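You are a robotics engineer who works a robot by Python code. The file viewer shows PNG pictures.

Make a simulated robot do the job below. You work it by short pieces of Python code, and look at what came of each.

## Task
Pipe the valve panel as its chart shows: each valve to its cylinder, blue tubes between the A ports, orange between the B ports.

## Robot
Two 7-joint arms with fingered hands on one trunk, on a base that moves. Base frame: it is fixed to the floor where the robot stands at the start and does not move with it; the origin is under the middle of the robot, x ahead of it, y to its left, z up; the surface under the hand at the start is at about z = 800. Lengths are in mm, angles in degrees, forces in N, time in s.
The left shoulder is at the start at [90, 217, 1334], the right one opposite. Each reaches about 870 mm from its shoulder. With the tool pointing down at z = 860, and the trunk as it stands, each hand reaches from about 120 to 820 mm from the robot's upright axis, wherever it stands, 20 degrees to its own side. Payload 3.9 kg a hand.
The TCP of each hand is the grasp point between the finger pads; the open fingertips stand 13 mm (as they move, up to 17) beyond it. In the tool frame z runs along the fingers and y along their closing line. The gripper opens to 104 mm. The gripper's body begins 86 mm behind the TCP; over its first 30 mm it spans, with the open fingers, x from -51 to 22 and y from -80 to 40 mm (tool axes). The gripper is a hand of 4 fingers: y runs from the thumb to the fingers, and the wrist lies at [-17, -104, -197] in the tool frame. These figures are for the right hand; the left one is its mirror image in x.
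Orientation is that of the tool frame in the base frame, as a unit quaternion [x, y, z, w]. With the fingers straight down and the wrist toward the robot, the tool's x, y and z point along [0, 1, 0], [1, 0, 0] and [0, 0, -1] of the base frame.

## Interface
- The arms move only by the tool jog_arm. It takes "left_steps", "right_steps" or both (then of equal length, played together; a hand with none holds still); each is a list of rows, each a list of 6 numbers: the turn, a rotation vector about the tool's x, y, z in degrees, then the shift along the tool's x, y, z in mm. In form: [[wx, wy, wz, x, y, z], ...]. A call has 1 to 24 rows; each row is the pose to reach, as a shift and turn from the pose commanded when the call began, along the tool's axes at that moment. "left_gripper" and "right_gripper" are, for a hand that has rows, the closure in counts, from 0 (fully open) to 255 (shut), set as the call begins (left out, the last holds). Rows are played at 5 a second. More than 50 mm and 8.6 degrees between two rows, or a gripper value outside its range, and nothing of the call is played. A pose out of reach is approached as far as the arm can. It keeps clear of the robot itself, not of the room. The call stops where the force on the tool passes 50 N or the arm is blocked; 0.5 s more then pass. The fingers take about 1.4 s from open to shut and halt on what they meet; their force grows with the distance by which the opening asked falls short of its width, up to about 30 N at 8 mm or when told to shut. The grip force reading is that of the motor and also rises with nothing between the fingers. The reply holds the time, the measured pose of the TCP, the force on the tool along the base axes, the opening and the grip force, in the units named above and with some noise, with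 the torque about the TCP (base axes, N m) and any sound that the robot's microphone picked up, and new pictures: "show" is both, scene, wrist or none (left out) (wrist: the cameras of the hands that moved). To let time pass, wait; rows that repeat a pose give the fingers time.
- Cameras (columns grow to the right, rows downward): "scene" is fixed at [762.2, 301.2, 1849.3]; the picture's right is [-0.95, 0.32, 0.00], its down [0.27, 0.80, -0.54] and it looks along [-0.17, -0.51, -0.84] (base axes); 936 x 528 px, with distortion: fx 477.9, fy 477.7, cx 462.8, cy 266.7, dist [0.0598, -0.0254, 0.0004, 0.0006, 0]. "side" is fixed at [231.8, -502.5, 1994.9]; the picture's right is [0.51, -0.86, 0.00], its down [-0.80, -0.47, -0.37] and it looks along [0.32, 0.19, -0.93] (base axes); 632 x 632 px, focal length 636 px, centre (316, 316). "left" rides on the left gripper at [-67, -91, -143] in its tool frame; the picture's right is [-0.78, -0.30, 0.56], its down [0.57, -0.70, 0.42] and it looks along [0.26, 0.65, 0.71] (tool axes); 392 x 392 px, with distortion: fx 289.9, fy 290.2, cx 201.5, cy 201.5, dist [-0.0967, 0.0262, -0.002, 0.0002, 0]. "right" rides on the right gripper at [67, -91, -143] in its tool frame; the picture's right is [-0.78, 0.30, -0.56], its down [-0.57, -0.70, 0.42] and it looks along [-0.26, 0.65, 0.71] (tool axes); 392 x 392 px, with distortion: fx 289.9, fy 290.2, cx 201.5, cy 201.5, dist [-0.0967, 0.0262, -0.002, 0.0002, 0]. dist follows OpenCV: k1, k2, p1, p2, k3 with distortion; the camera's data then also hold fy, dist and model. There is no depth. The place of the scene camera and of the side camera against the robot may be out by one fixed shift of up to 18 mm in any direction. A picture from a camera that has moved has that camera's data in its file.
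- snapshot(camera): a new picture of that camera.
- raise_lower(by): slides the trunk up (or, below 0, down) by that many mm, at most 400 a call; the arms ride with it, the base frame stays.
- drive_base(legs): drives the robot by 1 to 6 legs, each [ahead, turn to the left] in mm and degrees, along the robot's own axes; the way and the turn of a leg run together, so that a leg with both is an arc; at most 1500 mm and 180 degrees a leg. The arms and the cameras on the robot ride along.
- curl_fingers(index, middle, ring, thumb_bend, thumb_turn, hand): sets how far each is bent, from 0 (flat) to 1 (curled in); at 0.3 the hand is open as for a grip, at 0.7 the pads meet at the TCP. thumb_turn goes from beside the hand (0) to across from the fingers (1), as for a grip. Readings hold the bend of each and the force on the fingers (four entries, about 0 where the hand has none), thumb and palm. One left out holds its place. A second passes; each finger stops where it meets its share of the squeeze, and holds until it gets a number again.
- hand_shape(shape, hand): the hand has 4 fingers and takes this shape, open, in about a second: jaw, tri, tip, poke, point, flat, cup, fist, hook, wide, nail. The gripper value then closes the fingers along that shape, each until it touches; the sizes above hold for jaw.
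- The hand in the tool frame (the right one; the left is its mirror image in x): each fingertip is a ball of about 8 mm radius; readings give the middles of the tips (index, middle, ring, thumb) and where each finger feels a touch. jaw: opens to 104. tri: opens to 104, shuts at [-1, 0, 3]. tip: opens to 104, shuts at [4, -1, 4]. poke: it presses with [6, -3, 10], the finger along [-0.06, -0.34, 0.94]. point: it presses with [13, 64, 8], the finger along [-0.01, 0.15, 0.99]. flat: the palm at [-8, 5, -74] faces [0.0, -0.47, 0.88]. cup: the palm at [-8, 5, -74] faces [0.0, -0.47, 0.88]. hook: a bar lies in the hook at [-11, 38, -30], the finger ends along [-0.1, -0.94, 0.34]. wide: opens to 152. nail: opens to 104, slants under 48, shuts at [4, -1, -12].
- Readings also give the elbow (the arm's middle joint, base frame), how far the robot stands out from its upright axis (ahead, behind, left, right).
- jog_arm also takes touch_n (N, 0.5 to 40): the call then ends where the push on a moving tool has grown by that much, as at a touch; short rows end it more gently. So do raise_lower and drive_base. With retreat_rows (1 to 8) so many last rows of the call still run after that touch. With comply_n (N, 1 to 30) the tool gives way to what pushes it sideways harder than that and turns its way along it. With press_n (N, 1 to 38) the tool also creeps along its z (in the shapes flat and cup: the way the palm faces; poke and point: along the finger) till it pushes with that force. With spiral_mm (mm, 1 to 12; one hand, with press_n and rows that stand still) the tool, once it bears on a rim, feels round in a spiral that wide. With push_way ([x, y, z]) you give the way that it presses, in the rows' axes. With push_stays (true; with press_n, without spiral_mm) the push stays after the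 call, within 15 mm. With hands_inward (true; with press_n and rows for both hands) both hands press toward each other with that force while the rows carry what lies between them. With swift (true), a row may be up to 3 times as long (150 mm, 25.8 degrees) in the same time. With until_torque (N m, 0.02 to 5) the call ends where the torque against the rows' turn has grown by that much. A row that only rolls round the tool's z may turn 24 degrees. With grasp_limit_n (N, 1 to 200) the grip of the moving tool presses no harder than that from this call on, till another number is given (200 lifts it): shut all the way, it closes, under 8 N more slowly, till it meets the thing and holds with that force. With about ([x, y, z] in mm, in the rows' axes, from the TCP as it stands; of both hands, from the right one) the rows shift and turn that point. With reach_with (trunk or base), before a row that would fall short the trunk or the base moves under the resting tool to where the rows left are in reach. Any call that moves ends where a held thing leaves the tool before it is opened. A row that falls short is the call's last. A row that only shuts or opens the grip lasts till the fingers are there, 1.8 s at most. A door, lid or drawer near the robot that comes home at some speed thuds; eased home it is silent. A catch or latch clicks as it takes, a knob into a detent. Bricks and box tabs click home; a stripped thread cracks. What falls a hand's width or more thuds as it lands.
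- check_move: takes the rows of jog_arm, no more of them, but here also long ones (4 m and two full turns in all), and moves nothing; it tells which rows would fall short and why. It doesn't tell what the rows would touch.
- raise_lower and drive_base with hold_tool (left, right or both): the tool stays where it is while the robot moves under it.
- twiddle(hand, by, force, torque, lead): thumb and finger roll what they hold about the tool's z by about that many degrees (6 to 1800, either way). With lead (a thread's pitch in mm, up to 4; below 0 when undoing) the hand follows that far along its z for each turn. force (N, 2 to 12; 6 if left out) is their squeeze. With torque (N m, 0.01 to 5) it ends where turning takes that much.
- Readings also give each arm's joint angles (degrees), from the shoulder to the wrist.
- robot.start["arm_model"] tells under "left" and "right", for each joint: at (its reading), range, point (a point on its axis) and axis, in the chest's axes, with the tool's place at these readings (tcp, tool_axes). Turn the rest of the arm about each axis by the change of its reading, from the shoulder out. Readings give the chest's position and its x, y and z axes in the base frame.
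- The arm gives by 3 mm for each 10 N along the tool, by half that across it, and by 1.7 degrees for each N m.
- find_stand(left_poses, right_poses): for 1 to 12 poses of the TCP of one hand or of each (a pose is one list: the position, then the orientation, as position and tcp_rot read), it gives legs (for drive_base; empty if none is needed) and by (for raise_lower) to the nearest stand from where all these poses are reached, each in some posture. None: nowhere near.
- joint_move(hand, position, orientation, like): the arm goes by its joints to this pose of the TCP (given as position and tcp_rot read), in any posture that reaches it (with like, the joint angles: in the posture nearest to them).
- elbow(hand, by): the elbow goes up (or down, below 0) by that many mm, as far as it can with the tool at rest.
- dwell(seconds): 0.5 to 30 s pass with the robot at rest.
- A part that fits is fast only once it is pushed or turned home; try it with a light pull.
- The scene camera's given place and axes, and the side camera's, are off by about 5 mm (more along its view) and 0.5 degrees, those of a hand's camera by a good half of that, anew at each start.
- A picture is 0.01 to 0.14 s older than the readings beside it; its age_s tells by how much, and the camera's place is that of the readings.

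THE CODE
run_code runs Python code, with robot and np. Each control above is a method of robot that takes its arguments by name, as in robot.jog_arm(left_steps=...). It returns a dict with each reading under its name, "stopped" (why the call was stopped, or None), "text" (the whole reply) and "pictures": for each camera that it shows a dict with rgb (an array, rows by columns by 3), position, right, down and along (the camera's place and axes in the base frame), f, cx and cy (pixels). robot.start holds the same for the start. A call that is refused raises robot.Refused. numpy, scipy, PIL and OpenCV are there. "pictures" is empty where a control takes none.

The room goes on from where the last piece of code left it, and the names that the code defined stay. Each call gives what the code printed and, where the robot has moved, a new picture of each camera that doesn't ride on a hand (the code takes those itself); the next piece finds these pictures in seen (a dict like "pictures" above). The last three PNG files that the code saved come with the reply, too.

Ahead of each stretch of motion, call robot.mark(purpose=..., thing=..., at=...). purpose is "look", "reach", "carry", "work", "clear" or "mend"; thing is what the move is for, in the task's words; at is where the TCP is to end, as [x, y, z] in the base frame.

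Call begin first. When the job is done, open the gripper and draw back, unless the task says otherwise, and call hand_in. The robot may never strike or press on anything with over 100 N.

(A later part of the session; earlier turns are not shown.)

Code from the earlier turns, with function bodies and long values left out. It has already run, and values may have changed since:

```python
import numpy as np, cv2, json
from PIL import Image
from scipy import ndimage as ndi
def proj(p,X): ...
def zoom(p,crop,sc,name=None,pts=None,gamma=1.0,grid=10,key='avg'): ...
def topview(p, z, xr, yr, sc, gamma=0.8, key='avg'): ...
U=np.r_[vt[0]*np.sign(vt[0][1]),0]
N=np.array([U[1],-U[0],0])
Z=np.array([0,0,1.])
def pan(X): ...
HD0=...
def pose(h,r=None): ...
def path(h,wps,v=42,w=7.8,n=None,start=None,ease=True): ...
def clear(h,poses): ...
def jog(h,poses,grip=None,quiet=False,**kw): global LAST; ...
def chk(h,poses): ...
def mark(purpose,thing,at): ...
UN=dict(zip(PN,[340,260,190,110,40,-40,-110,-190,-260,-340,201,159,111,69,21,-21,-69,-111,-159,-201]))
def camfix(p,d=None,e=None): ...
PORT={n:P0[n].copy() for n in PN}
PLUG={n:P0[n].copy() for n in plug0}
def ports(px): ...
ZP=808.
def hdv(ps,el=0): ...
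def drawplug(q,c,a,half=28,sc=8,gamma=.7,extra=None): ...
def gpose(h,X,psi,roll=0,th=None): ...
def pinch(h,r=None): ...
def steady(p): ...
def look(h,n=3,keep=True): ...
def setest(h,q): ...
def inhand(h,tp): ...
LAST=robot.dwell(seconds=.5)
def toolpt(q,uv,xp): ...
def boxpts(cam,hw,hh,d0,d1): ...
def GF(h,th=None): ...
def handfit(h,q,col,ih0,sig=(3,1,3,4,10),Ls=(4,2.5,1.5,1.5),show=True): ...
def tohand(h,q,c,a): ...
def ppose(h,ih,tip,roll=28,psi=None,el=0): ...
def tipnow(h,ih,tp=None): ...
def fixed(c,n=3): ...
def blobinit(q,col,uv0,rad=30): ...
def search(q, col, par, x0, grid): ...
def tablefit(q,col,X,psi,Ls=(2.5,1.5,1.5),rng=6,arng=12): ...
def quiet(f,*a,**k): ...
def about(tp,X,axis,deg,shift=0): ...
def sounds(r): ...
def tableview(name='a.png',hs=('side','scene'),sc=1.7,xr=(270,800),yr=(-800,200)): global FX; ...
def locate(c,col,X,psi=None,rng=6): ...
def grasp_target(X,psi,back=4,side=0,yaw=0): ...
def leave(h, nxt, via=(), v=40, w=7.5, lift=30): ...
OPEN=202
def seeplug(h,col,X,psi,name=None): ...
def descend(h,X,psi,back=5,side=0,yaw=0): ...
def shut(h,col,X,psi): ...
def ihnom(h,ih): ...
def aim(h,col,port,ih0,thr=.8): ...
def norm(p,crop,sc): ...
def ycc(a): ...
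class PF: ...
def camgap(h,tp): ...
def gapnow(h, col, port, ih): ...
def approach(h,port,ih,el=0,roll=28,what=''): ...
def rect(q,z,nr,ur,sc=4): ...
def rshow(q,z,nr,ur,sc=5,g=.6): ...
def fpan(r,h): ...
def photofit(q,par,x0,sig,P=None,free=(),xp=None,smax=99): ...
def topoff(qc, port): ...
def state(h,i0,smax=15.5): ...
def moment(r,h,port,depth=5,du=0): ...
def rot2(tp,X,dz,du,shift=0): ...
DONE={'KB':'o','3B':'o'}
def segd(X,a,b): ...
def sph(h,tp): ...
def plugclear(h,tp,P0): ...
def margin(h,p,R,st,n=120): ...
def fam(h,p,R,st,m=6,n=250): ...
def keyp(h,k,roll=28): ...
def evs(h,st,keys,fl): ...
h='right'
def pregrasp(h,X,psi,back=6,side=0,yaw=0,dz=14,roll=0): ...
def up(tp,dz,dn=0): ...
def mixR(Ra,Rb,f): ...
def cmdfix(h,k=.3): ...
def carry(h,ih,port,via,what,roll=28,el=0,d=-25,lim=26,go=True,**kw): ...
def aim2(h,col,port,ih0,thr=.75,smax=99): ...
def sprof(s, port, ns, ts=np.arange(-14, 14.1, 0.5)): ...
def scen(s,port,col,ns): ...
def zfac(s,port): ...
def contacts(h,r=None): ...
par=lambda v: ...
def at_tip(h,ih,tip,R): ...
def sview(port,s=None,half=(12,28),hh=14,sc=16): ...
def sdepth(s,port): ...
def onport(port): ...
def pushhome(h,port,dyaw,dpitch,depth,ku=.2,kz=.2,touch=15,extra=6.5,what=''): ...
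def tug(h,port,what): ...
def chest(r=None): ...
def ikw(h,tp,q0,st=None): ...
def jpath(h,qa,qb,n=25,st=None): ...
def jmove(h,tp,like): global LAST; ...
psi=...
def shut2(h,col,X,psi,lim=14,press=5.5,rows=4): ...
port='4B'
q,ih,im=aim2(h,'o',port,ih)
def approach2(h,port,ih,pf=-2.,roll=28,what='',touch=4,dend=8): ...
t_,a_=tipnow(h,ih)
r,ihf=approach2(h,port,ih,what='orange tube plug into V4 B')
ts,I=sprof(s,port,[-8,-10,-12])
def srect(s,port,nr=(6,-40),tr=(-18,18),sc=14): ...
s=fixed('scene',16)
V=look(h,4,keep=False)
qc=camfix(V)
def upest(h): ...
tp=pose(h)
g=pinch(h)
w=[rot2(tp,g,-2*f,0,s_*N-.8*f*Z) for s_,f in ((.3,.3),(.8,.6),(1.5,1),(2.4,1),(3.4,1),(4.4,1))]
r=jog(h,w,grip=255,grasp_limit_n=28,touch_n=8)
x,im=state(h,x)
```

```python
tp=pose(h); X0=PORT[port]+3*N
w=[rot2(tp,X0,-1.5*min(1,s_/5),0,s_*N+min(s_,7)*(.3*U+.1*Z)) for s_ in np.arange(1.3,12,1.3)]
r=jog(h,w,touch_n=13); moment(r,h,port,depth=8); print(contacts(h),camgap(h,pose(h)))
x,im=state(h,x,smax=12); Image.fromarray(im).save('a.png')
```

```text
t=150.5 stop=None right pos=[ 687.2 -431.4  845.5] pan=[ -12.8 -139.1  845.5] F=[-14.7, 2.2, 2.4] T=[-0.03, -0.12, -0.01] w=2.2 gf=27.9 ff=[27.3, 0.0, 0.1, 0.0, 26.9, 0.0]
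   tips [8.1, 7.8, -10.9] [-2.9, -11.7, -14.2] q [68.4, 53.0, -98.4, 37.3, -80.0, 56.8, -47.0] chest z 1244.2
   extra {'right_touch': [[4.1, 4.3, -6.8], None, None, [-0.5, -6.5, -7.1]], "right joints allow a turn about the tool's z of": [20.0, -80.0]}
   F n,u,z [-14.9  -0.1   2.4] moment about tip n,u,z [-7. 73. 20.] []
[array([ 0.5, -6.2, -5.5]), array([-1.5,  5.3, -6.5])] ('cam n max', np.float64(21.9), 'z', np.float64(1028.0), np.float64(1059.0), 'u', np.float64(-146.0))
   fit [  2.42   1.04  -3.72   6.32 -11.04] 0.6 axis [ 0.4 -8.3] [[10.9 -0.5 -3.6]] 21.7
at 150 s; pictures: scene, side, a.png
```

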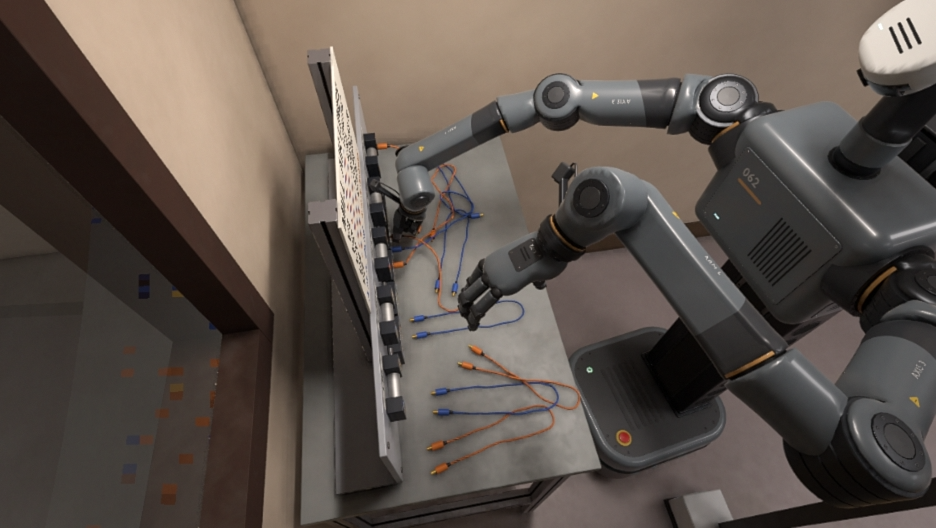

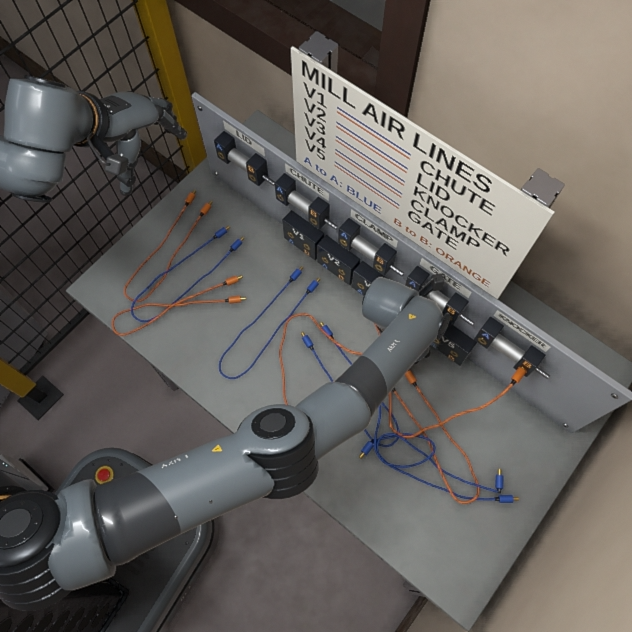

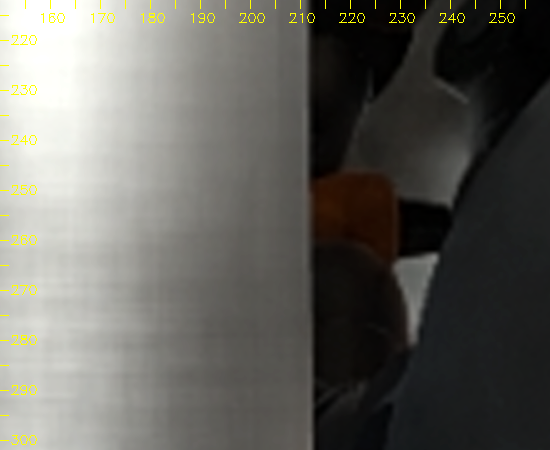

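```python
p,R=pose(h)
w=[(p+s_*N+dz*Z+.1*s_*U,R) for s_,dz in ((.3,1),(1.3,1.7),(2.5,1.9),(3.7,2.),(4.9,2.1))]
r=jog(h,w,touch_n=6); moment(r,h,port,depth=8); print(contacts(h),camgap(h,pose(h)))
V=look(h,2,keep=False); Image.fromarray(norm(V,(150,212,260,302),5)).save('a.png')
s=fixed('scene',10); Image.fromarray(srect(s,port)).save('b.png')
```

```text
t=151.9 stop=stopped in row 4 (right hand): the force on the tool changed by as much as was asked; the commanded pose now lies on the row's line, as far along as the tool got right pos=[ 688.2 -431.5  846.4] pan=[ -11.8 -139.   846.4] F=[-5.9, 1.5, 2.4] T=[0.01, -0.05, 0.04] w=2.6 gf=27.6 ff=[30.8, 0.1, 0.0, 0.0, 31.5, 0.0]
   tips [8.1, 7.8, -10.9] [-1.9, -12.6, -13.9] q [68.5, 53.2, -98.5, 37.6, -80.1, 57.0, -46.9] chest z 1243.7
   extra {'right_touch': [[3.6, 3.8, -7.2], None, None, [0.5, -6.8, -6.5]], "right joints allow a turn about the tool's z of": [20.0, -80.0], 'heard': 'snap', 'stopped in row 4 (right hand)': "the force on the tool changed by as much as was asked; the commanded pose now lies on the row's line, as far along as the tool got"}
   F n,u,z [-6.1  0.6  2.4] moment about tip n,u,z [27. 54. 40.] ['heard: snap']
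[array([ 0. , -5.6, -5.3]), array([-0.3,  5.4, -6.6])] ('cam n max', np.float64(23.8), 'z', np.float64(1029.0), np.float64(1060.0), 'u', np.float64(-145.0))
at 152 s; pictures: scene, side, a.png, b.png
```

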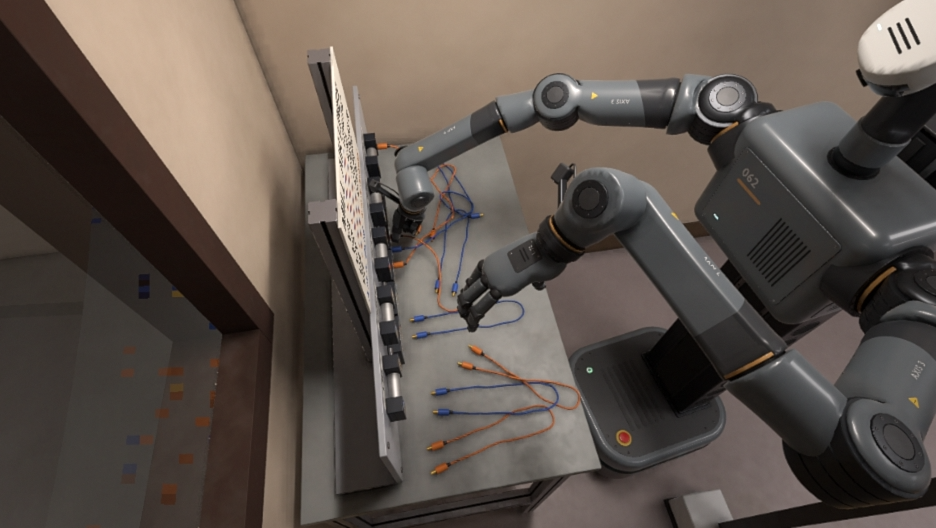

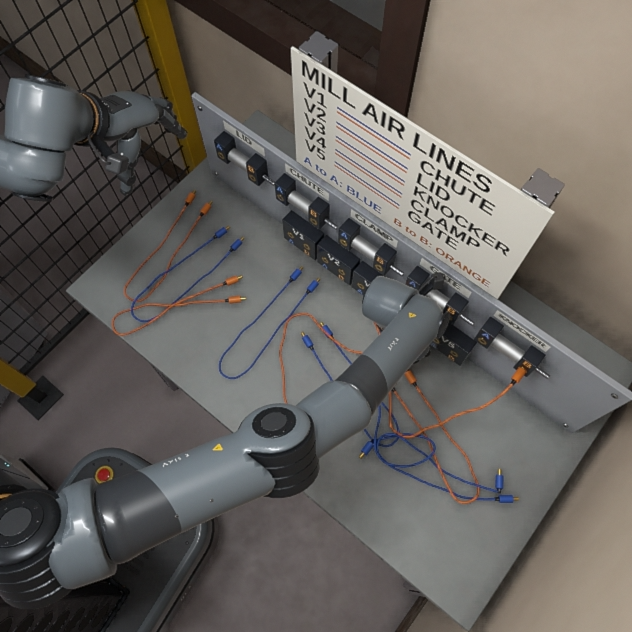

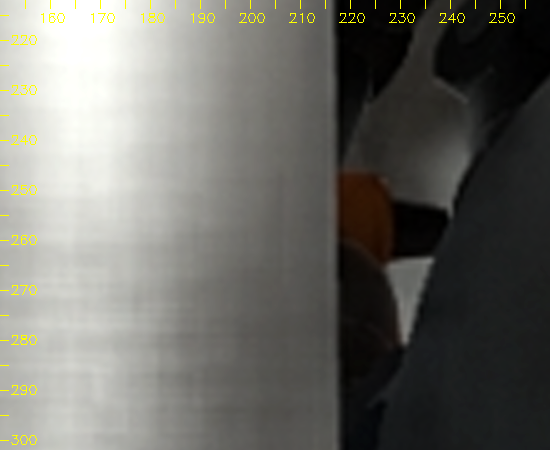

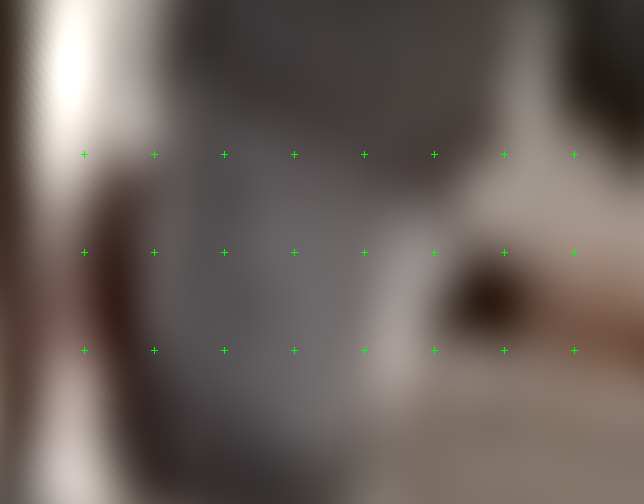

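```python
print('pinch rel port',(pan(pinch(h))-pan(PORT[port])).round(1))
F=tug(h,port,'the orange tube at V4 B'); DONE['4B']='o'
def upest(h):
    c=contacts(h); return float((c[0][2]+c[1][2])/2)
print('pinch rel port',(pan(pinch(h))-pan(PORT[port])).round(1))
FX={c:fixed(c,6) for c in ('side','scene')}
for k,X0,p0 in (('B5a',(533,-701),17),('B5b',(508,-725),-52)):
    X,ps=locate('side','b',np.r_[X0,ZP],p0); PLUG[k]=X; HD0[k]=ps
Image.fromarray(topview(FX['side'],806,(420,600),(-790,-600),5)).save('a.png')
def lyclear(h,tp,X,psi):
    P,rad=sph(h,tp); a=hdv(psi)
    d=np.minimum.reduce([segd(P,X-6*a,X+6*a)-7.3,segd(P,X,X+20*a)-3,segd(P,X,X-17*a)-4])-rad
    return round(float(d.min()),1),int(d.argmin())
for k,o in (('B5a','B5b'),('B5b','B5a')):
  for th in (25,20,15,10):
    print(k,th,[((roll,yaw),lyclear(h,gpose(h,PLUG[k]-4*hdv(HD0[k])+[0,0,.3],HD0[k]+yaw,roll,th),PLUG[o],HD0[o])) for roll in (0,-8) for yaw in (-15,0,15)])
```

```text
pinch rel port [[-12.8  -2.8   3.3]]
  pull [ 2.  -0.7  1.2] [] [array([ 1.3, -6.4, -5. ]), array([ 2.2,  6.4, -5.3])]
pinch rel port [[-14.9  -1.3   1.4]]
  plug [ 525.62 -702.89   23.51] pan [-131. -432.] [43]
  plug [ 504.1  -725.74  -58.74] pan [-149. -458.] [45]
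B5a 25 [((0, -15), (-2.5, 8)), ((0, 0), (-3.5, 9)), ((0, 15), (-4.9, 9)), ((-8, -15), (-0.6, 9)), ((-8, 0), (-2.8, 9)), ((-8, 15), (-4.9, 9))]
B5a 20 [((0, -15), (-1.2, 8)), ((0, 0), (-1.6, 8)), ((0, 15), (-2.7, 9)), ((-8, -15), (1.4, 8)), ((-8, 0), (-0.8, 9)), ((-8, 15), (-2.8, 9))]
B5a 15 [((0, -15), (0.3, 8)), ((0, 0), (0.2, 8)), ((0, 15), (-0.6, 9)), ((-8, -15), (3.0, 1)), ((-8, 0), (1.1, 9)), ((-8, 15), (-0.7, 9))]
B5a 10 [((0, -15), (1.4, 1)), ((0, 0), (2.1, 8)), ((0, 15), (1.5, 9)), ((-8, -15), (3.6, 1)), ((-8, 0), (3.0, 9)), ((-8, 15), (1.4, 9))]
B5b 25 [((0, -15), (-3.2, 4)), ((0, 0), (-7.3, 4)), ((0, 15), (-10.4, 4)), ((-8, -15), (-3.0, 4)), ((-8, 0), (-6.9, 4)), ((-8, 15), (-9.4, 4))]
B5b 20 [((0, -15), (-3.2, 4)), ((0, 0), (-7.3, 4)), ((0, 15), (-10.4, 4)), ((-8, -15), (-2.9, 4)), ((-8, 0), (-6.9, 4)), ((-8, 15), (-9.4, 4))]
B5b 15 [((0, -15), (-3.2, 4)), ((0, 0), (-7.3, 4)), ((0, 15), (-10.4, 4)), ((-8, -15), (-2.9, 4)), ((-8, 0), (-6.9, 4)), ((-8, 15), (-9.3, 4))]
B5b 10 [((0, -15), (-3.2, 4)), ((0, 0), (-7.2, 4)), ((0, 15), (-10.4, 4)), ((-8, -15), (-2.9, 4)), ((-8, 0), (-6.9, 4)), ((-8, 15), (-9.3, 4))]
at 153 s; pictures: scene, side, a.png
```

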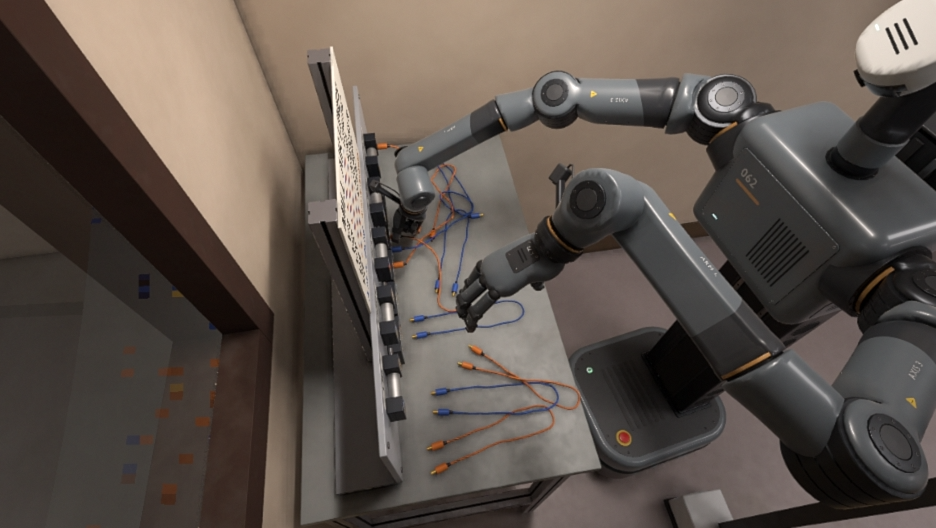

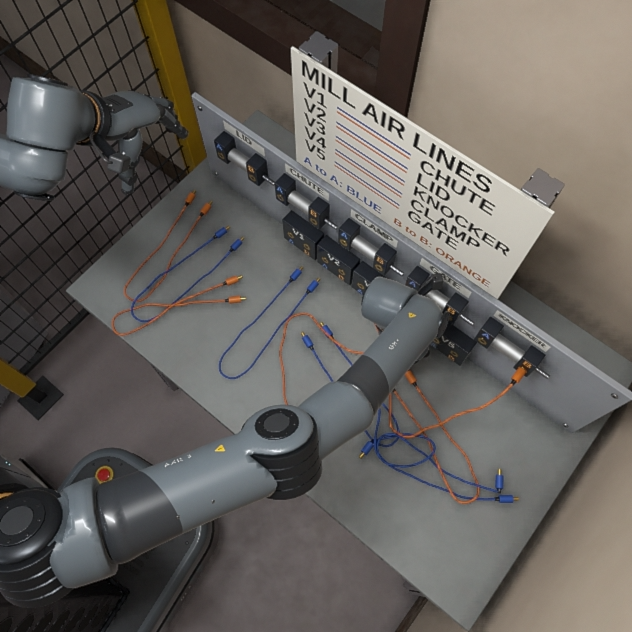

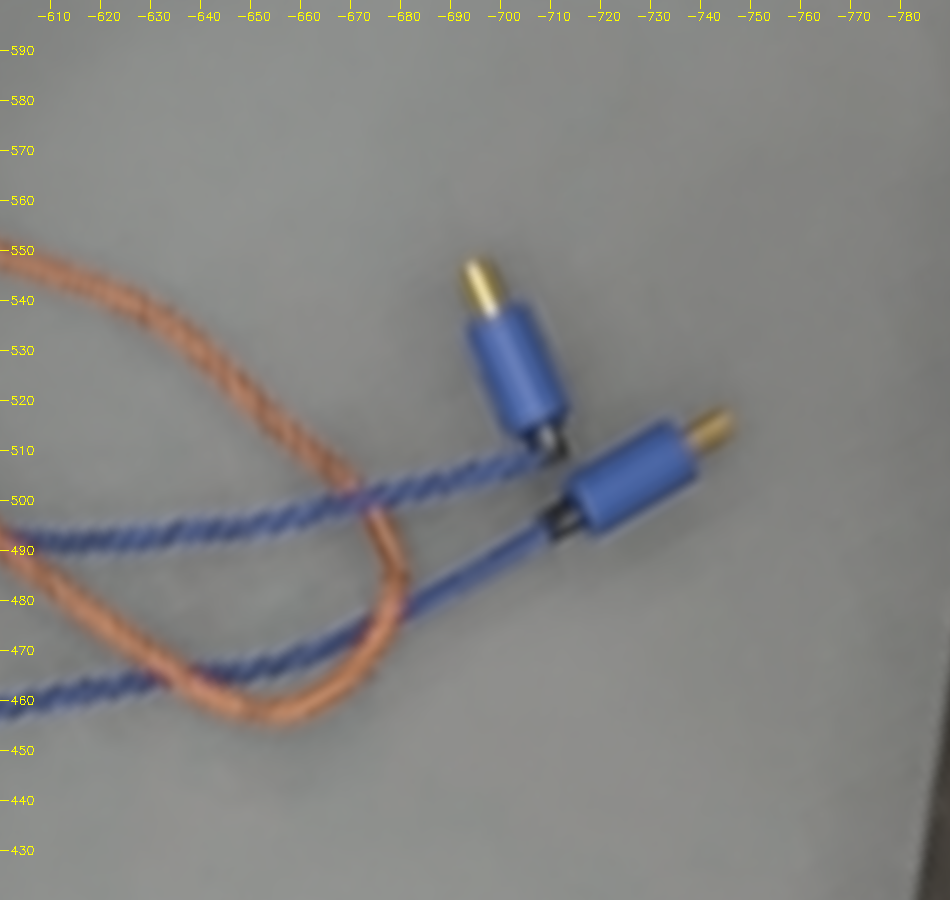

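```python
G=dict(back=5,side=0,yaw=0,roll=3,th=25)
def gp(h,X,psi,dz,g):
    Xg,hd=grasp_target(X,psi,g['back'],g['side'],g['yaw']); return gpose(h,Xg+[0,0,dz],hd,g['roll'],g['th'])
def topick(h,k,col,via,g,what,seated=True,go=True):
    global X,psi,q
    X,psi=PLUG[k],HD0[k]; tgt=gp(h,X,psi,14,g); p,R=pose(h)
    vs=[(np.array(x,float),mixR(R,tgt[1],f)) for x,f in via]+[up(tgt,30)]
    w=leave(h,[tgt],via=vs) if seated else path(h,vs+[tgt])
    print(len(w)); c=chk(h,w[:24])
    if not go or not c['text'].startswith('every row') or len(w)>24: return w
    cmdfix(h); mark('reach',what,tgt[0]); r=jog(h,w,grip=OPEN)
    q,X,psi=seeplug(h,col,X,psi)
    print('pinch off',(pinch(h)-grasp_target(X,psi,g['back'])[0]).round(1))
    Image.fromarray(np.hstack([drawplug(q,X,hdv(psi),half=45,sc=6,gamma=.55),cv2.resize(q['rgb'],(540,540))])).save('a.png')
def descend2(h,X,psi,g):
    r=jog(h,[gp(h,X,psi,dz,g) for dz in(9,5,2.5,.8,-.8,-2.4,-4,-5.2)],touch_n=3)
    print('   pinch height',round(pinch(h)[2]-ZP,1),'off',(pinch(h)-grasp_target(X,psi,g['back'],g['side'])[0])[:2].round(1),contacts(h),r.get(h+'_touch'))
    return r
g=dict(G,back=4.5,yaw=-7,roll=0,th=18)
p,R=pose(h)
w=topick(h,'B5a','b',[(p-65*N+55*Z-5*U,.1),((520,-520,895),.5),((505,-650,880),.9)],g,'blue tube plug for V5 A')
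```

```text
17
check: every row is in reach
right fingertips at the last pose, as now bent (base frame): [[523.0, -714.0, 823.0], [491.0, -708.0, 862.0], [470.0, -708.0, 864.0], [513.0, -694.0, 823.0]] ('table', (np.float64(13.2), 16, 0), 'panel', (np.float64(-1.4), 0, 5))
t=156.6 stop=None right pos=[ 516.9 -709.8  810.6] pan=[-138.7 -440.2  810.6] F=[0.4, 0.7, 0.0] T=[0.01, -0.02, 0.0] w=22.3 gf=0.0 ff=[0.0, 0.1, 0.0, 0.1, 0.0, 0.0]
   tips [8.9, 17.7, -11.7] [0.6, -19.6, -13.5] q [54.1, 77.5, -108.1, 44.8, -86.5, 23.0, -89.4] chest z 1242.4
   extra {"right joints allow a turn about the tool's z of": [40.0, -20.0]}
  no rings
  plug [ 525.11 -703.4    22.02] pan [-132. -433.] [30]
pinch off [-2.4 -3.3 15. ]
at 157 s; pictures: scene, side, a.png
```

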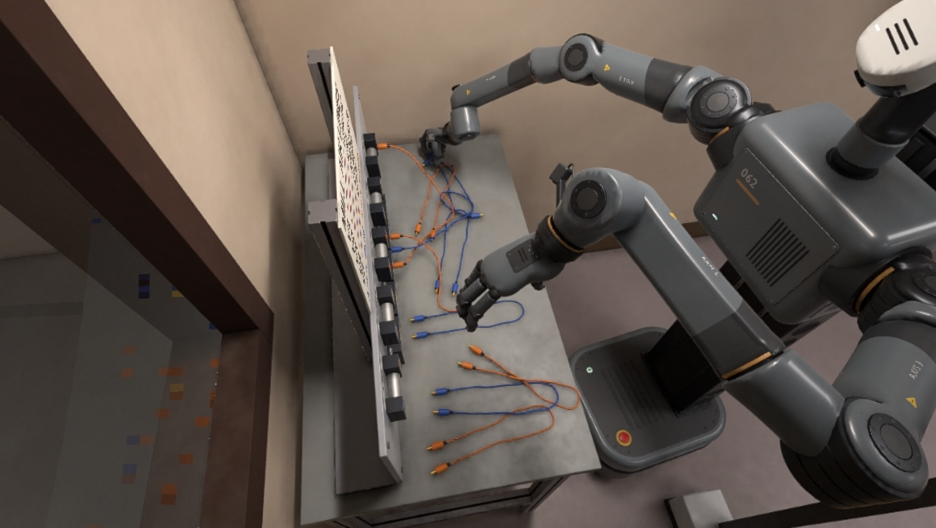

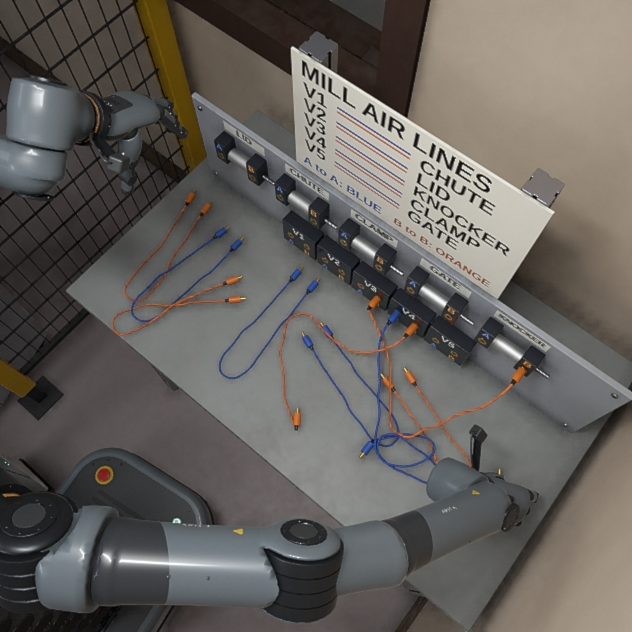

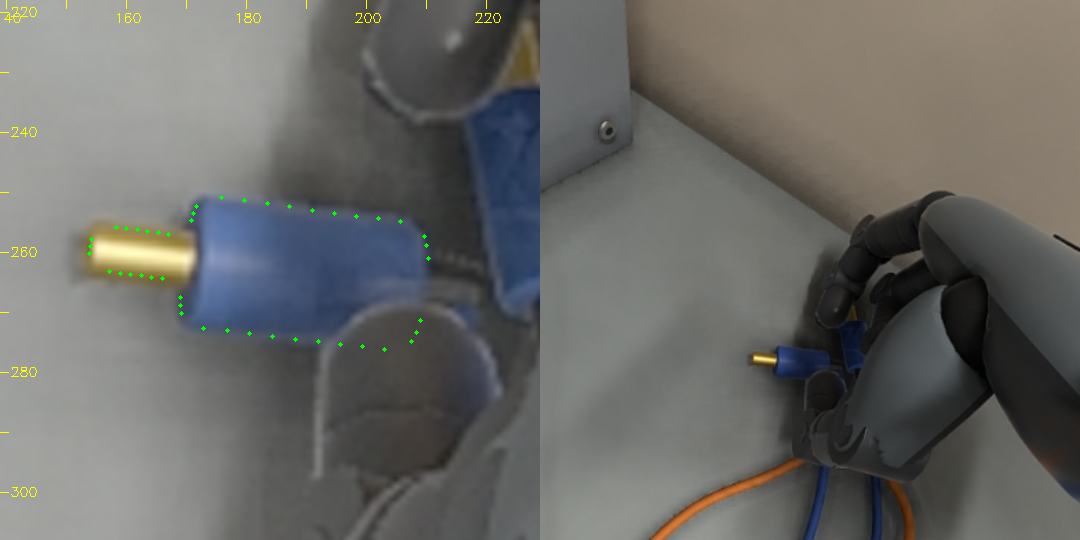

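```python
r=descend2(h,X,psi,g)
T=r['right_touch']
if pinch(h)[2]-ZP<2 :
    q,ih,im=shut2(h,'b',X,psi,lim=16)
    Image.fromarray(im).save('a.png'); print(LAST['right_touch'])
```

```text
t=158.1 stop=stopped in row 5 (right hand): the force on the tool changed by as much as was asked; the commanded pose now lies on the row's line, as far along as the tool got right pos=[ 521.6 -703.2  796.7] pan=[-135.  -432.9  796.7] F=[-0.2, 0.1, 0.3] T=[-0.01, 0.01, 0.02] w=22.3 gf=0.0 ff=[0.0, 0.4, 0.0, 0.1, 0.0, 0.0]
   tips [8.9, 17.7, -11.7] [0.6, -19.6, -13.5] q [53.8, 74.9, -108.9, 42.9, -88.1, 22.9, -85.6] chest z 1242.3
   extra {'right_touch': [None, [-12.8, 27.7, -20.8], None, None], "right joints allow a turn about the tool's z of": [40.0, -20.0], 'stopped in row 5 (right hand)': "the force on the tool changed by as much as was asked; the commanded pose now lies on the row's line, as far along as the tool got"}
   pinch height 1.4 off [1.3 3.5] [None, None] [None, [-12.8, 27.7, -20.8], None, None]
t=160.5 stop=None right pos=[ 521.3 -704.6  795.7] pan=[-135.1 -434.3  795.7] F=[-0.3, -0.6, 5.9] T=[-0.06, -0.01, -0.02] w=7.2 gf=15.7 ff=[14.9, 3.2, 0.0, 0.0, 15.3, 0.0]
   tips [7.7, 7.8, -12.3] [-0.8, -13.8, -14.0] q [53.3, 74.5, -108.7, 42.3, -87.9, 22.7, -85.6] chest z 1242.9
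   extra {'left_mean force': [0.1, -0.02, 0.02], 'right_mean force': [-0.44, -1.41, 5.27], 'right_touch': [[5.2, 3.8, -11.1], [-10.1, 21.9, -21.6], None, [1.3, -9.4, -11.5]], "right joints allow a turn about the tool's z of": [40.0, -20.0]}
  plug [ 521.3  -699.93   24.66] pan [-136. -430.] [19]
  gripped [0.87 3.13 0.09 9.71 6.96] [array([-0.2, -5.8, -1.1]), array([-1.1,  7.9, -1.5])]
[[5.2, 3.8, -11.1], [-10.1, 21.9, -21.6], None, [1.3, -9.4, -11.5]]
at 161 s; pictures: scene, side, a.png
```

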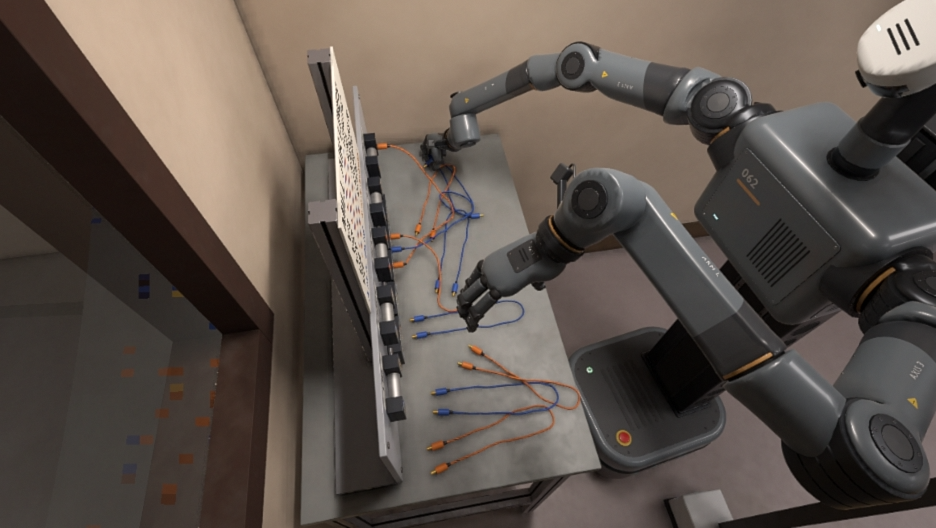

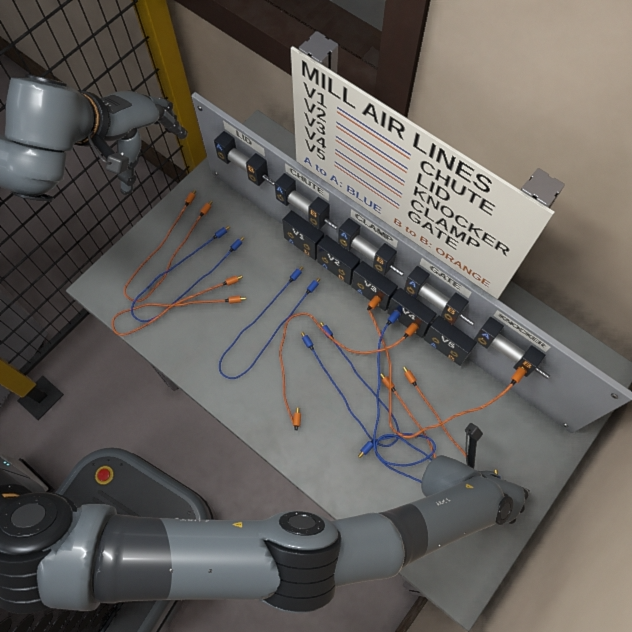

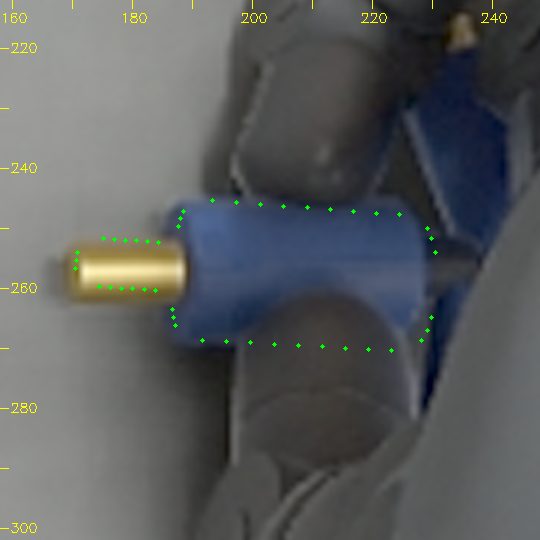

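```python
port='5A'; ih=np.array([1.3,2.3,0,8,5.]); p,R=pose(h)
r=carry(h,ih,port,[(p+[2,10,55],.05),((520,-560,890),.6)],'blue tube to V5 A',lim=16,el=2,d=-22)
print(contacts(h),LAST['right_touch']); ih[2]=upest(h); ih[4]=7
q,ih,im=aim2(h,'b',port,ih); Image.fromarray(im).save('a.png')
s=fixed('scene',10); Image.fromarray(srect(s,port,nr=(-10,-50))).save('b.png')
```

```text
12
check: every row is in reach
right fingertips at the last pose, as now bent (base frame): [[645.0, -486.0, 848.0], [616.0, -481.0, 889.0], [599.0, -470.0, 892.0], [647.0, -465.0, 859.0]] ('table', (np.float64(3.4), 0, 0), 'panel', (np.float64(9.7), 11, 18))
t=163.7 stop=None right pos=[ 646.3 -471.3  840.4] pan=[ -47.1 -184.7  840.4] F=[0.5, 0.1, 0.3] T=[0.02, -0.03, 0.0] w=5.9 gf=15.8 ff=[13.5, 0.0, 0.0, 0.0, 13.7, 0.1]
   tips [7.7, 7.8, -12.3] [-0.8, -13.8, -14.0] q [66.7, 60.8, -99.8, 42.2, -75.2, 57.4, -58.5] chest z 1242.8
   extra {'right_touch': [[5.1, 4.0, -12.2], None, None, [1.3, -9.0, -11.5]], "right joints allow a turn about the tool's z of": [20.0, -150.0]}
[array([-0.8, -6. , -0.2]), array([-1.2,  7.5, -1.6])] [[5.1, 4.0, -12.2], None, None, [1.3, -9.0, -11.5]]
  no rings
  edge [ 2.   3.5 -0.9 15.8  7.2] photo [ 1.84  2.67 -0.92 15.19  5.14] rms 2.4 
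  tip rel port [-22.32   4.11  -0.66] axis [6.2 5.2]
at 164 s; pictures: scene, side, a.png, b.png
```

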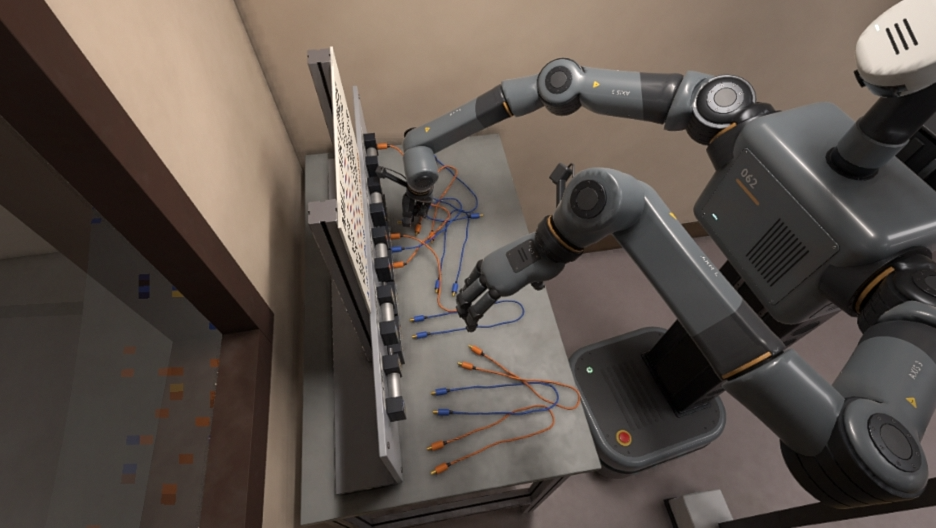

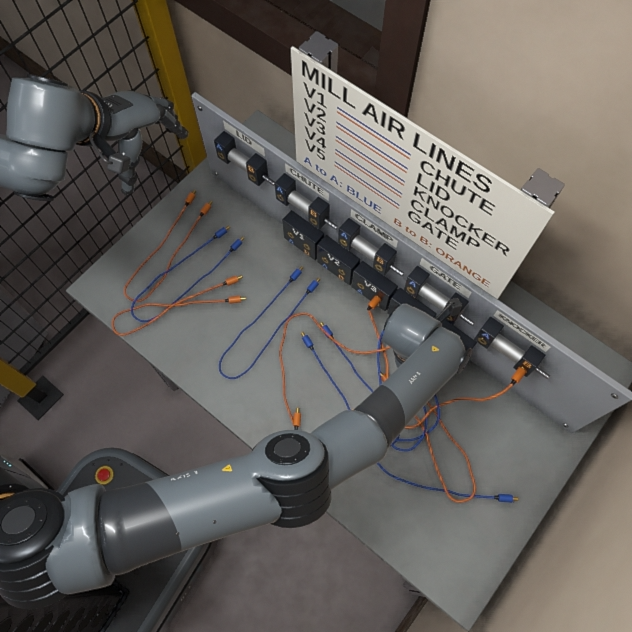

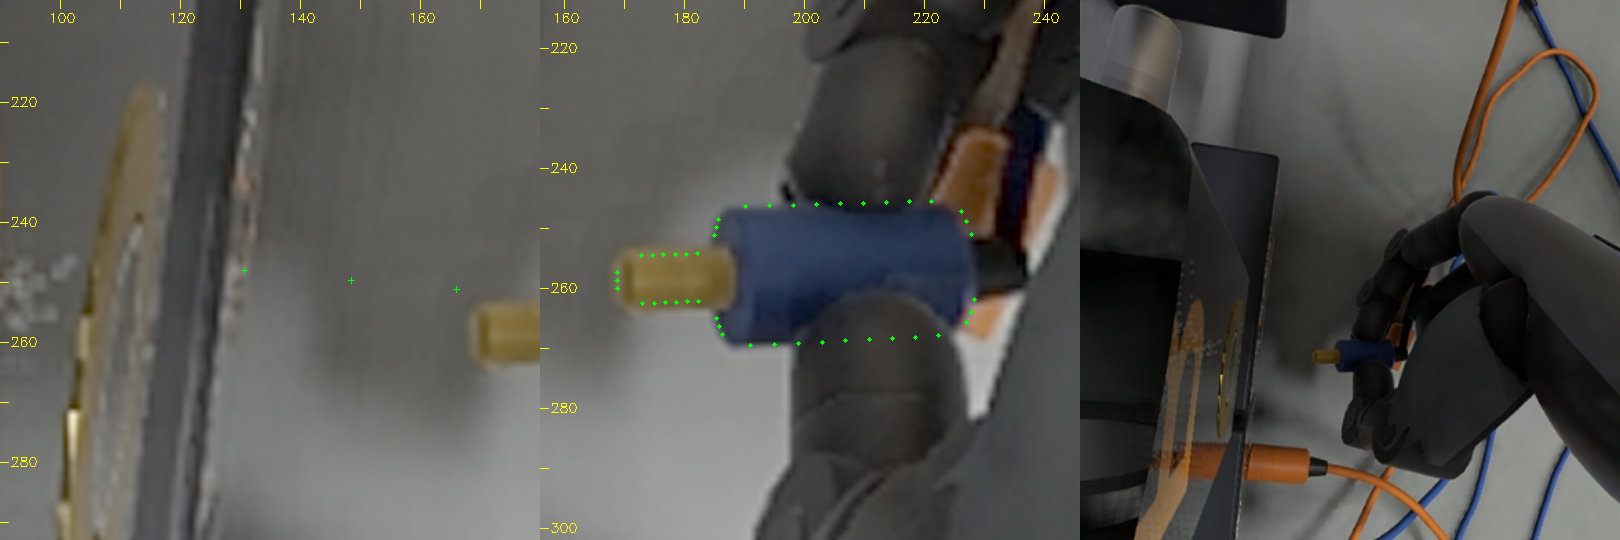

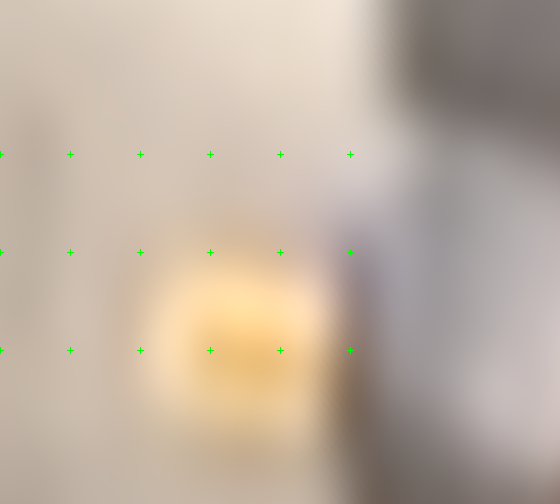

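```python
def seatref(q,k,ns=(-7,-12,-17)):
    ts=np.arange(-13,13.1,.25); out=[]
    X_=np.array([[PORT[k]+n*N+t*U for t in ts] for n in ns]); uv=proj(q,X_.reshape(-1,3)).reshape(len(ns),-1,2)
    I=np.stack([ndi.map_coordinates(q['avg'][...,c],[uv[...,1],uv[...,0]],order=3) for c in range(3)],-1); y=(I[...,0]-I[...,2])/(I.sum(-1)+20)*(1 if DONE[k]=='o' else -1)
    for r_ in y:
        b=r_[[0,1,-2,-1]].mean(); v=np.clip((r_-b)/(np.percentile(r_,75)*.85-b*.85),0,1); out.append((round(v@ts/v.sum(),2),round(v.sum()*.25,1)))
    ns_=np.arange(-32,-15,.25); uv=proj(q,PORT[k]+ns_[:,None]*N+4.5*U); uv2=proj(q,PORT[k]+ns_[:,None]*N-4.5*U)
    I=sum(np.stack([ndi.map_coordinates(q['avg'][...,c],[u_[:,1],u_[:,0]],order=3) for c in range(3)],-1) for u_ in(uv,uv2)); y=(I[...,0]-I[...,2])/(I.sum(-1)+40)*(1 if DONE[k]=='o' else -1)
    v=np.clip((y-y[:6].mean())/(y[-10:].mean()-y[:6].mean()),0,1)
    print('  ',k,'seen at du,width',out,'rear end n',round(-15-v.sum()*.25,1)); return np.mean([o[0] for o in out])
du=seatref(q,'4B')
print('pin',scen(s,port,'p',[-23,-25,-27,-29]))
Image.fromarray(topoff(q,port)).save('a.png')
print(camgap(h,pose(h)))
```

```text
4B seen at du,width [(np.float64(0.07), np.float32(14.2)), (np.float64(0.29), np.float32(14.1)), (np.float64(0.53), np.float32(14.2))] rear end n -24.2
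pin [(5.6, 20), (5.7, 26), (5.8, 30), (6.2, 29)]
('cam n max', np.float64(7.2), 'z', np.float64(1020.0), np.float64(1051.0), 'u', np.float64(-192.0))
at 164 s; pictures: a.png
```

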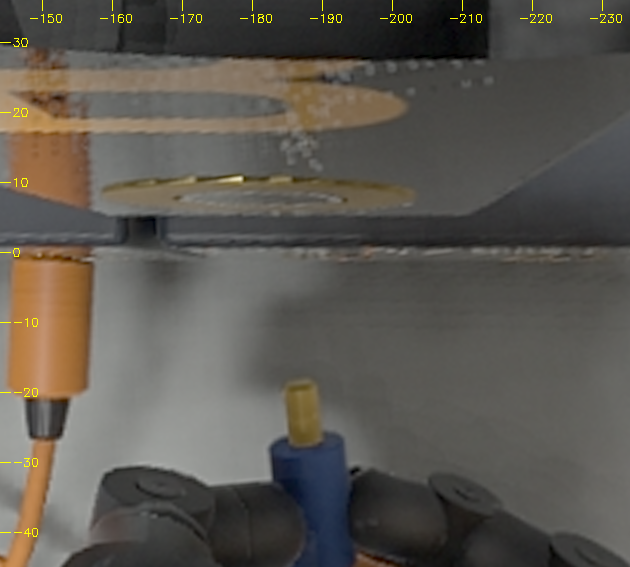

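```python
for pf in (2,0,-2):
  for yw in (15,11):
    i2=ih.copy(); i2[3]=yw; i2[4]=pf
    for d in (5,10.7):
        tp=ppose(h,i2,PORT[port]+d*N,28); c_,a_=inhand(h,tp)(ih)
        print(pf,yw,d,camgap(h,tp)[1],clear(h,[tp])[3],plugclear(h,tp,PORT['4B']),'plug tilt at entry',np.degrees([a_@U,a_@Z]).round(1))
```

```text
2 15 5 40.4 (np.float64(-11.2), 0, 19) (np.float64(19.4), 5) plug tilt at entry [-1.3  2.9]
2 15 10.7 46.1 (np.float64(-12.0), 0, 18) (np.float64(19.4), 5) plug tilt at entry [-1.3  2.9]
2 11 5 34.9 (np.float64(-5.4), 0, 19) (np.float64(19.5), 5) plug tilt at entry [2.2 4.7]
2 11 10.7 40.6 (np.float64(-11.1), 0, 19) (np.float64(19.5), 5) plug tilt at entry [2.2 4.7]
0 15 5 34.5 (np.float64(-5.3), 0, 19) (np.float64(19.7), 5) plug tilt at entry [-2.2  4.6]
0 15 10.7 40.2 (np.float64(-11.0), 0, 19) (np.float64(19.7), 5) plug tilt at entry [-2.2  4.6]
0 11 5 28.6 (np.float64(0.5), 0, 19) (np.float64(19.6), 5) plug tilt at entry [1.3 6.5]
0 11 10.7 34.3 (np.float64(-5.2), 0, 19) (np.float64(19.6), 5) plug tilt at entry [1.3 6.5]
-2 15 5 28.6 (np.float64(0.2), 0, 5) (np.float64(19.9), 5) plug tilt at entry [-3.2  6.4]
-2 15 10.7 34.3 (np.float64(-5.5), 0, 5) (np.float64(19.9), 5) plug tilt at entry [-3.2  6.4]
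-2 11 5 22.4 (np.float64(2.9), 0, 5) (np.float64(19.8), 5) plug tilt at entry [0.3 8.2]
-2 11 10.7 28.1 (np.float64(-2.8), 0, 5) (np.float64(19.8), 5) plug tilt at entry [0.3 8.2]
at 164 s; pictures: none, as the robot has not moved
```

```python
def approach3(h,port,ih,yf=None,pf=-2.,roll=28,what='',touch=4,dend=7,sink=0):
    ihf=ih.copy(); ihf[4]=pf; P0=PORT[port]
    if yf is not None: ihf[3]=yf
    t_,a_=tipnow(h,ih); d0=(t_-P0)@N; R0=pose(h)[1]; Rf=ppose(h,ihf,P0,roll)[1]
    ds=[d for d in(-30,-24,-19,-14,-9,-5,-2,0,1.4,2.8,4.2,5.6,7,8.4) if d0+2.5<d<=dend+.5]; w=[]
    for i,d in enumerate(ds):
        f=min(1,(i+1)/3); Ri=mixR(R0,Rf,f); g=np.clip((d-1.4)/3.5,0,1)
        w.append(at_tip(h,ih*(1-g)+ihf*g,P0+d*N+(1-f)*((t_-P0)-d0*N)+f*sink*Z,Ri))
    pe=ppose(h,ihf,P0+10.7*N,roll); print('  last row',camgap(h,w[-1])[1],'at home',camgap(h,pe),clear(h,[pe]))
    assert camgap(h,w[-1])[1]<(27 if port[0].isdigit() else 39) or abs(UN[port])>250
    mark('work',what,pe[0])
    return jog(h,w,touch_n=touch),ihf
LAST[h+'_position']=LAST[h+'_position']-.3*U-1.*Z
r,ihf=approach3(h,port,ih,yf=11,pf=-2,what='blue tube plug into V5 A',touch=4.5,sink=.5); moment(r,h,port); print(contacts(h))
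ihf[2]=upest(h); x,im=state(h,ihf); Image.fromarray(im).save('a.png')
s=fixed('scene',10); Image.fromarray(srect(s,port)).save('b.png')
```

```text
last row 24.4 at home ('cam n max', np.float64(28.1), 'z', np.float64(1024.0), np.float64(1055.0), 'u', np.float64(-195.0)) ('table', (np.float64(36.3), 0, 1), 'panel', (np.float64(-2.8), 0, 5))
t=166.5 stop=stopped in row 11 (right hand): the force on the tool changed by as much as was asked; the commanded pose now lies on the row's line, as far along as the tool got right pos=[ 672.9 -477.4  843.2] pan=[ -19.9 -186.7  843.2] F=[-1.1, -1.8, -2.5] T=[0.04, 0.05, -0.05] w=5.4 gf=16.2 ff=[15.9, 0.0, 0.0, 0.1, 14.8, 0.1]
   tips [7.7, 7.8, -12.3] [-0.8, -13.8, -14.0] q [66.7, 55.7, -99.3, 34.3, -74.9, 57.2, -54.0] chest z 1242.8
   extra {'right_touch': [[4.5, 4.5, -10.5], None, None, [1.3, -9.0, -10.0]], "right joints allow a turn about the tool's z of": [10.0, -80.0], 'stopped in row 11 (right hand)': "the force on the tool changed by as much as was asked; the commanded pose now lies on the row's line, as far along as the tool got"}
   F n,u,z [-0.8 -1.9 -2.5] moment about tip n,u,z [3. 3. 0.] []
[array([-0.7, -6.4, -2. ]), array([-0.6,  7.5, -2.9])]
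   fit [ 1.51  2.66 -2.45  9.84 -4.68] 0.4 axis [-0.1 -2.8] [[ 3.7  1.1 -1.9]] 20.9
at 166 s; pictures: scene, side, a.png, b.png
```

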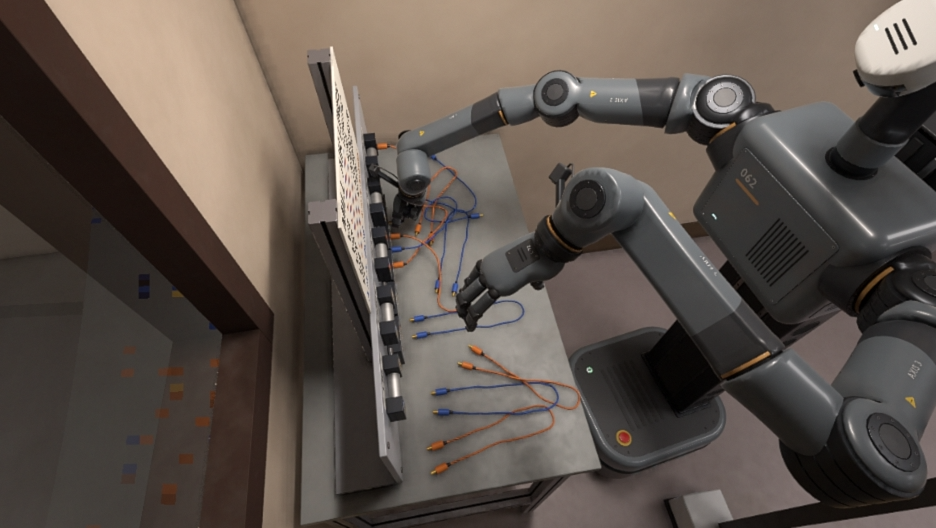

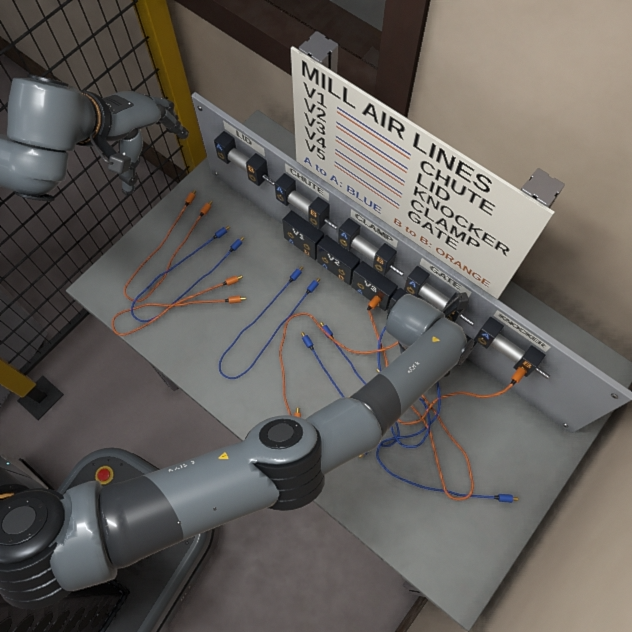

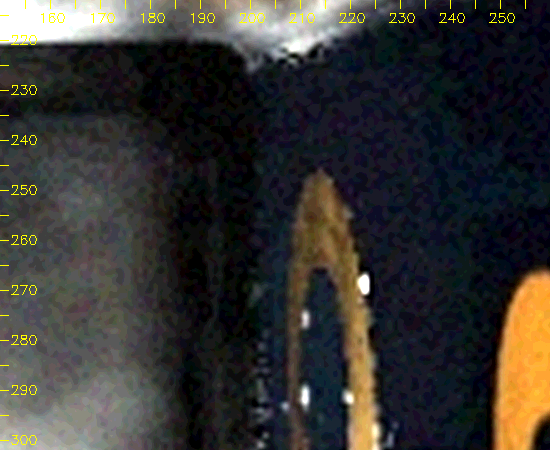

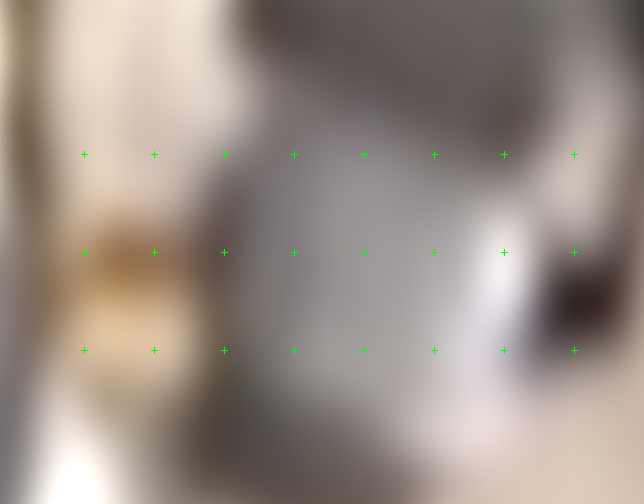

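```python
p,R=pose(h)
w=[(p+s_*N-f*(.6*U+.6*Z),R) for s_,f in ((1,.5),(2.2,1),(3.4,1),(4.4,1))]
r=jog(h,w,touch_n=6); moment(r,h,port); print(contacts(h),camgap(h,pose(h)))
s=fixed('scene',10); Image.fromarray(srect(s,port)).save('b.png')
print((pan(tipnow(h,x)[0])-pan(PORT[port])).round(1))
```

```text
t=167.7 stop=None right pos=[ 674.5 -478.8  843.6] pan=[ -18.1 -187.9  843.6] F=[-4.5, -0.4, -1.4] T=[0.01, -0.04, -0.05] w=5.3 gf=15.9 ff=[15.0, 0.1, 0.1, 0.0, 14.5, 0.0]
   tips [7.7, 7.8, -12.3] [-1.6, -13.7, -14.5] q [66.4, 54.6, -99.0, 32.0, -74.3, 57.7, -55.4] chest z 1242.8
   extra {'right_touch': [[4.7, 3.9, -10.3], None, None, [-0.1, -8.2, -9.9]], "right joints allow a turn about the tool's z of": [10.0, -80.0]}
   F n,u,z [-4.4 -1.1 -1.4] moment about tip n,u,z [  2. -19. -20.] []
[array([-0.3, -5.8, -2. ]), array([-1.9,  7. , -3.7])] ('cam n max', np.float64(23.2), 'z', np.float64(1025.0), np.float64(1056.0), 'u', np.float64(-197.0))
[[ 5.7 -0.5 -1.7]]
at 168 s; pictures: scene, side, b.png
```

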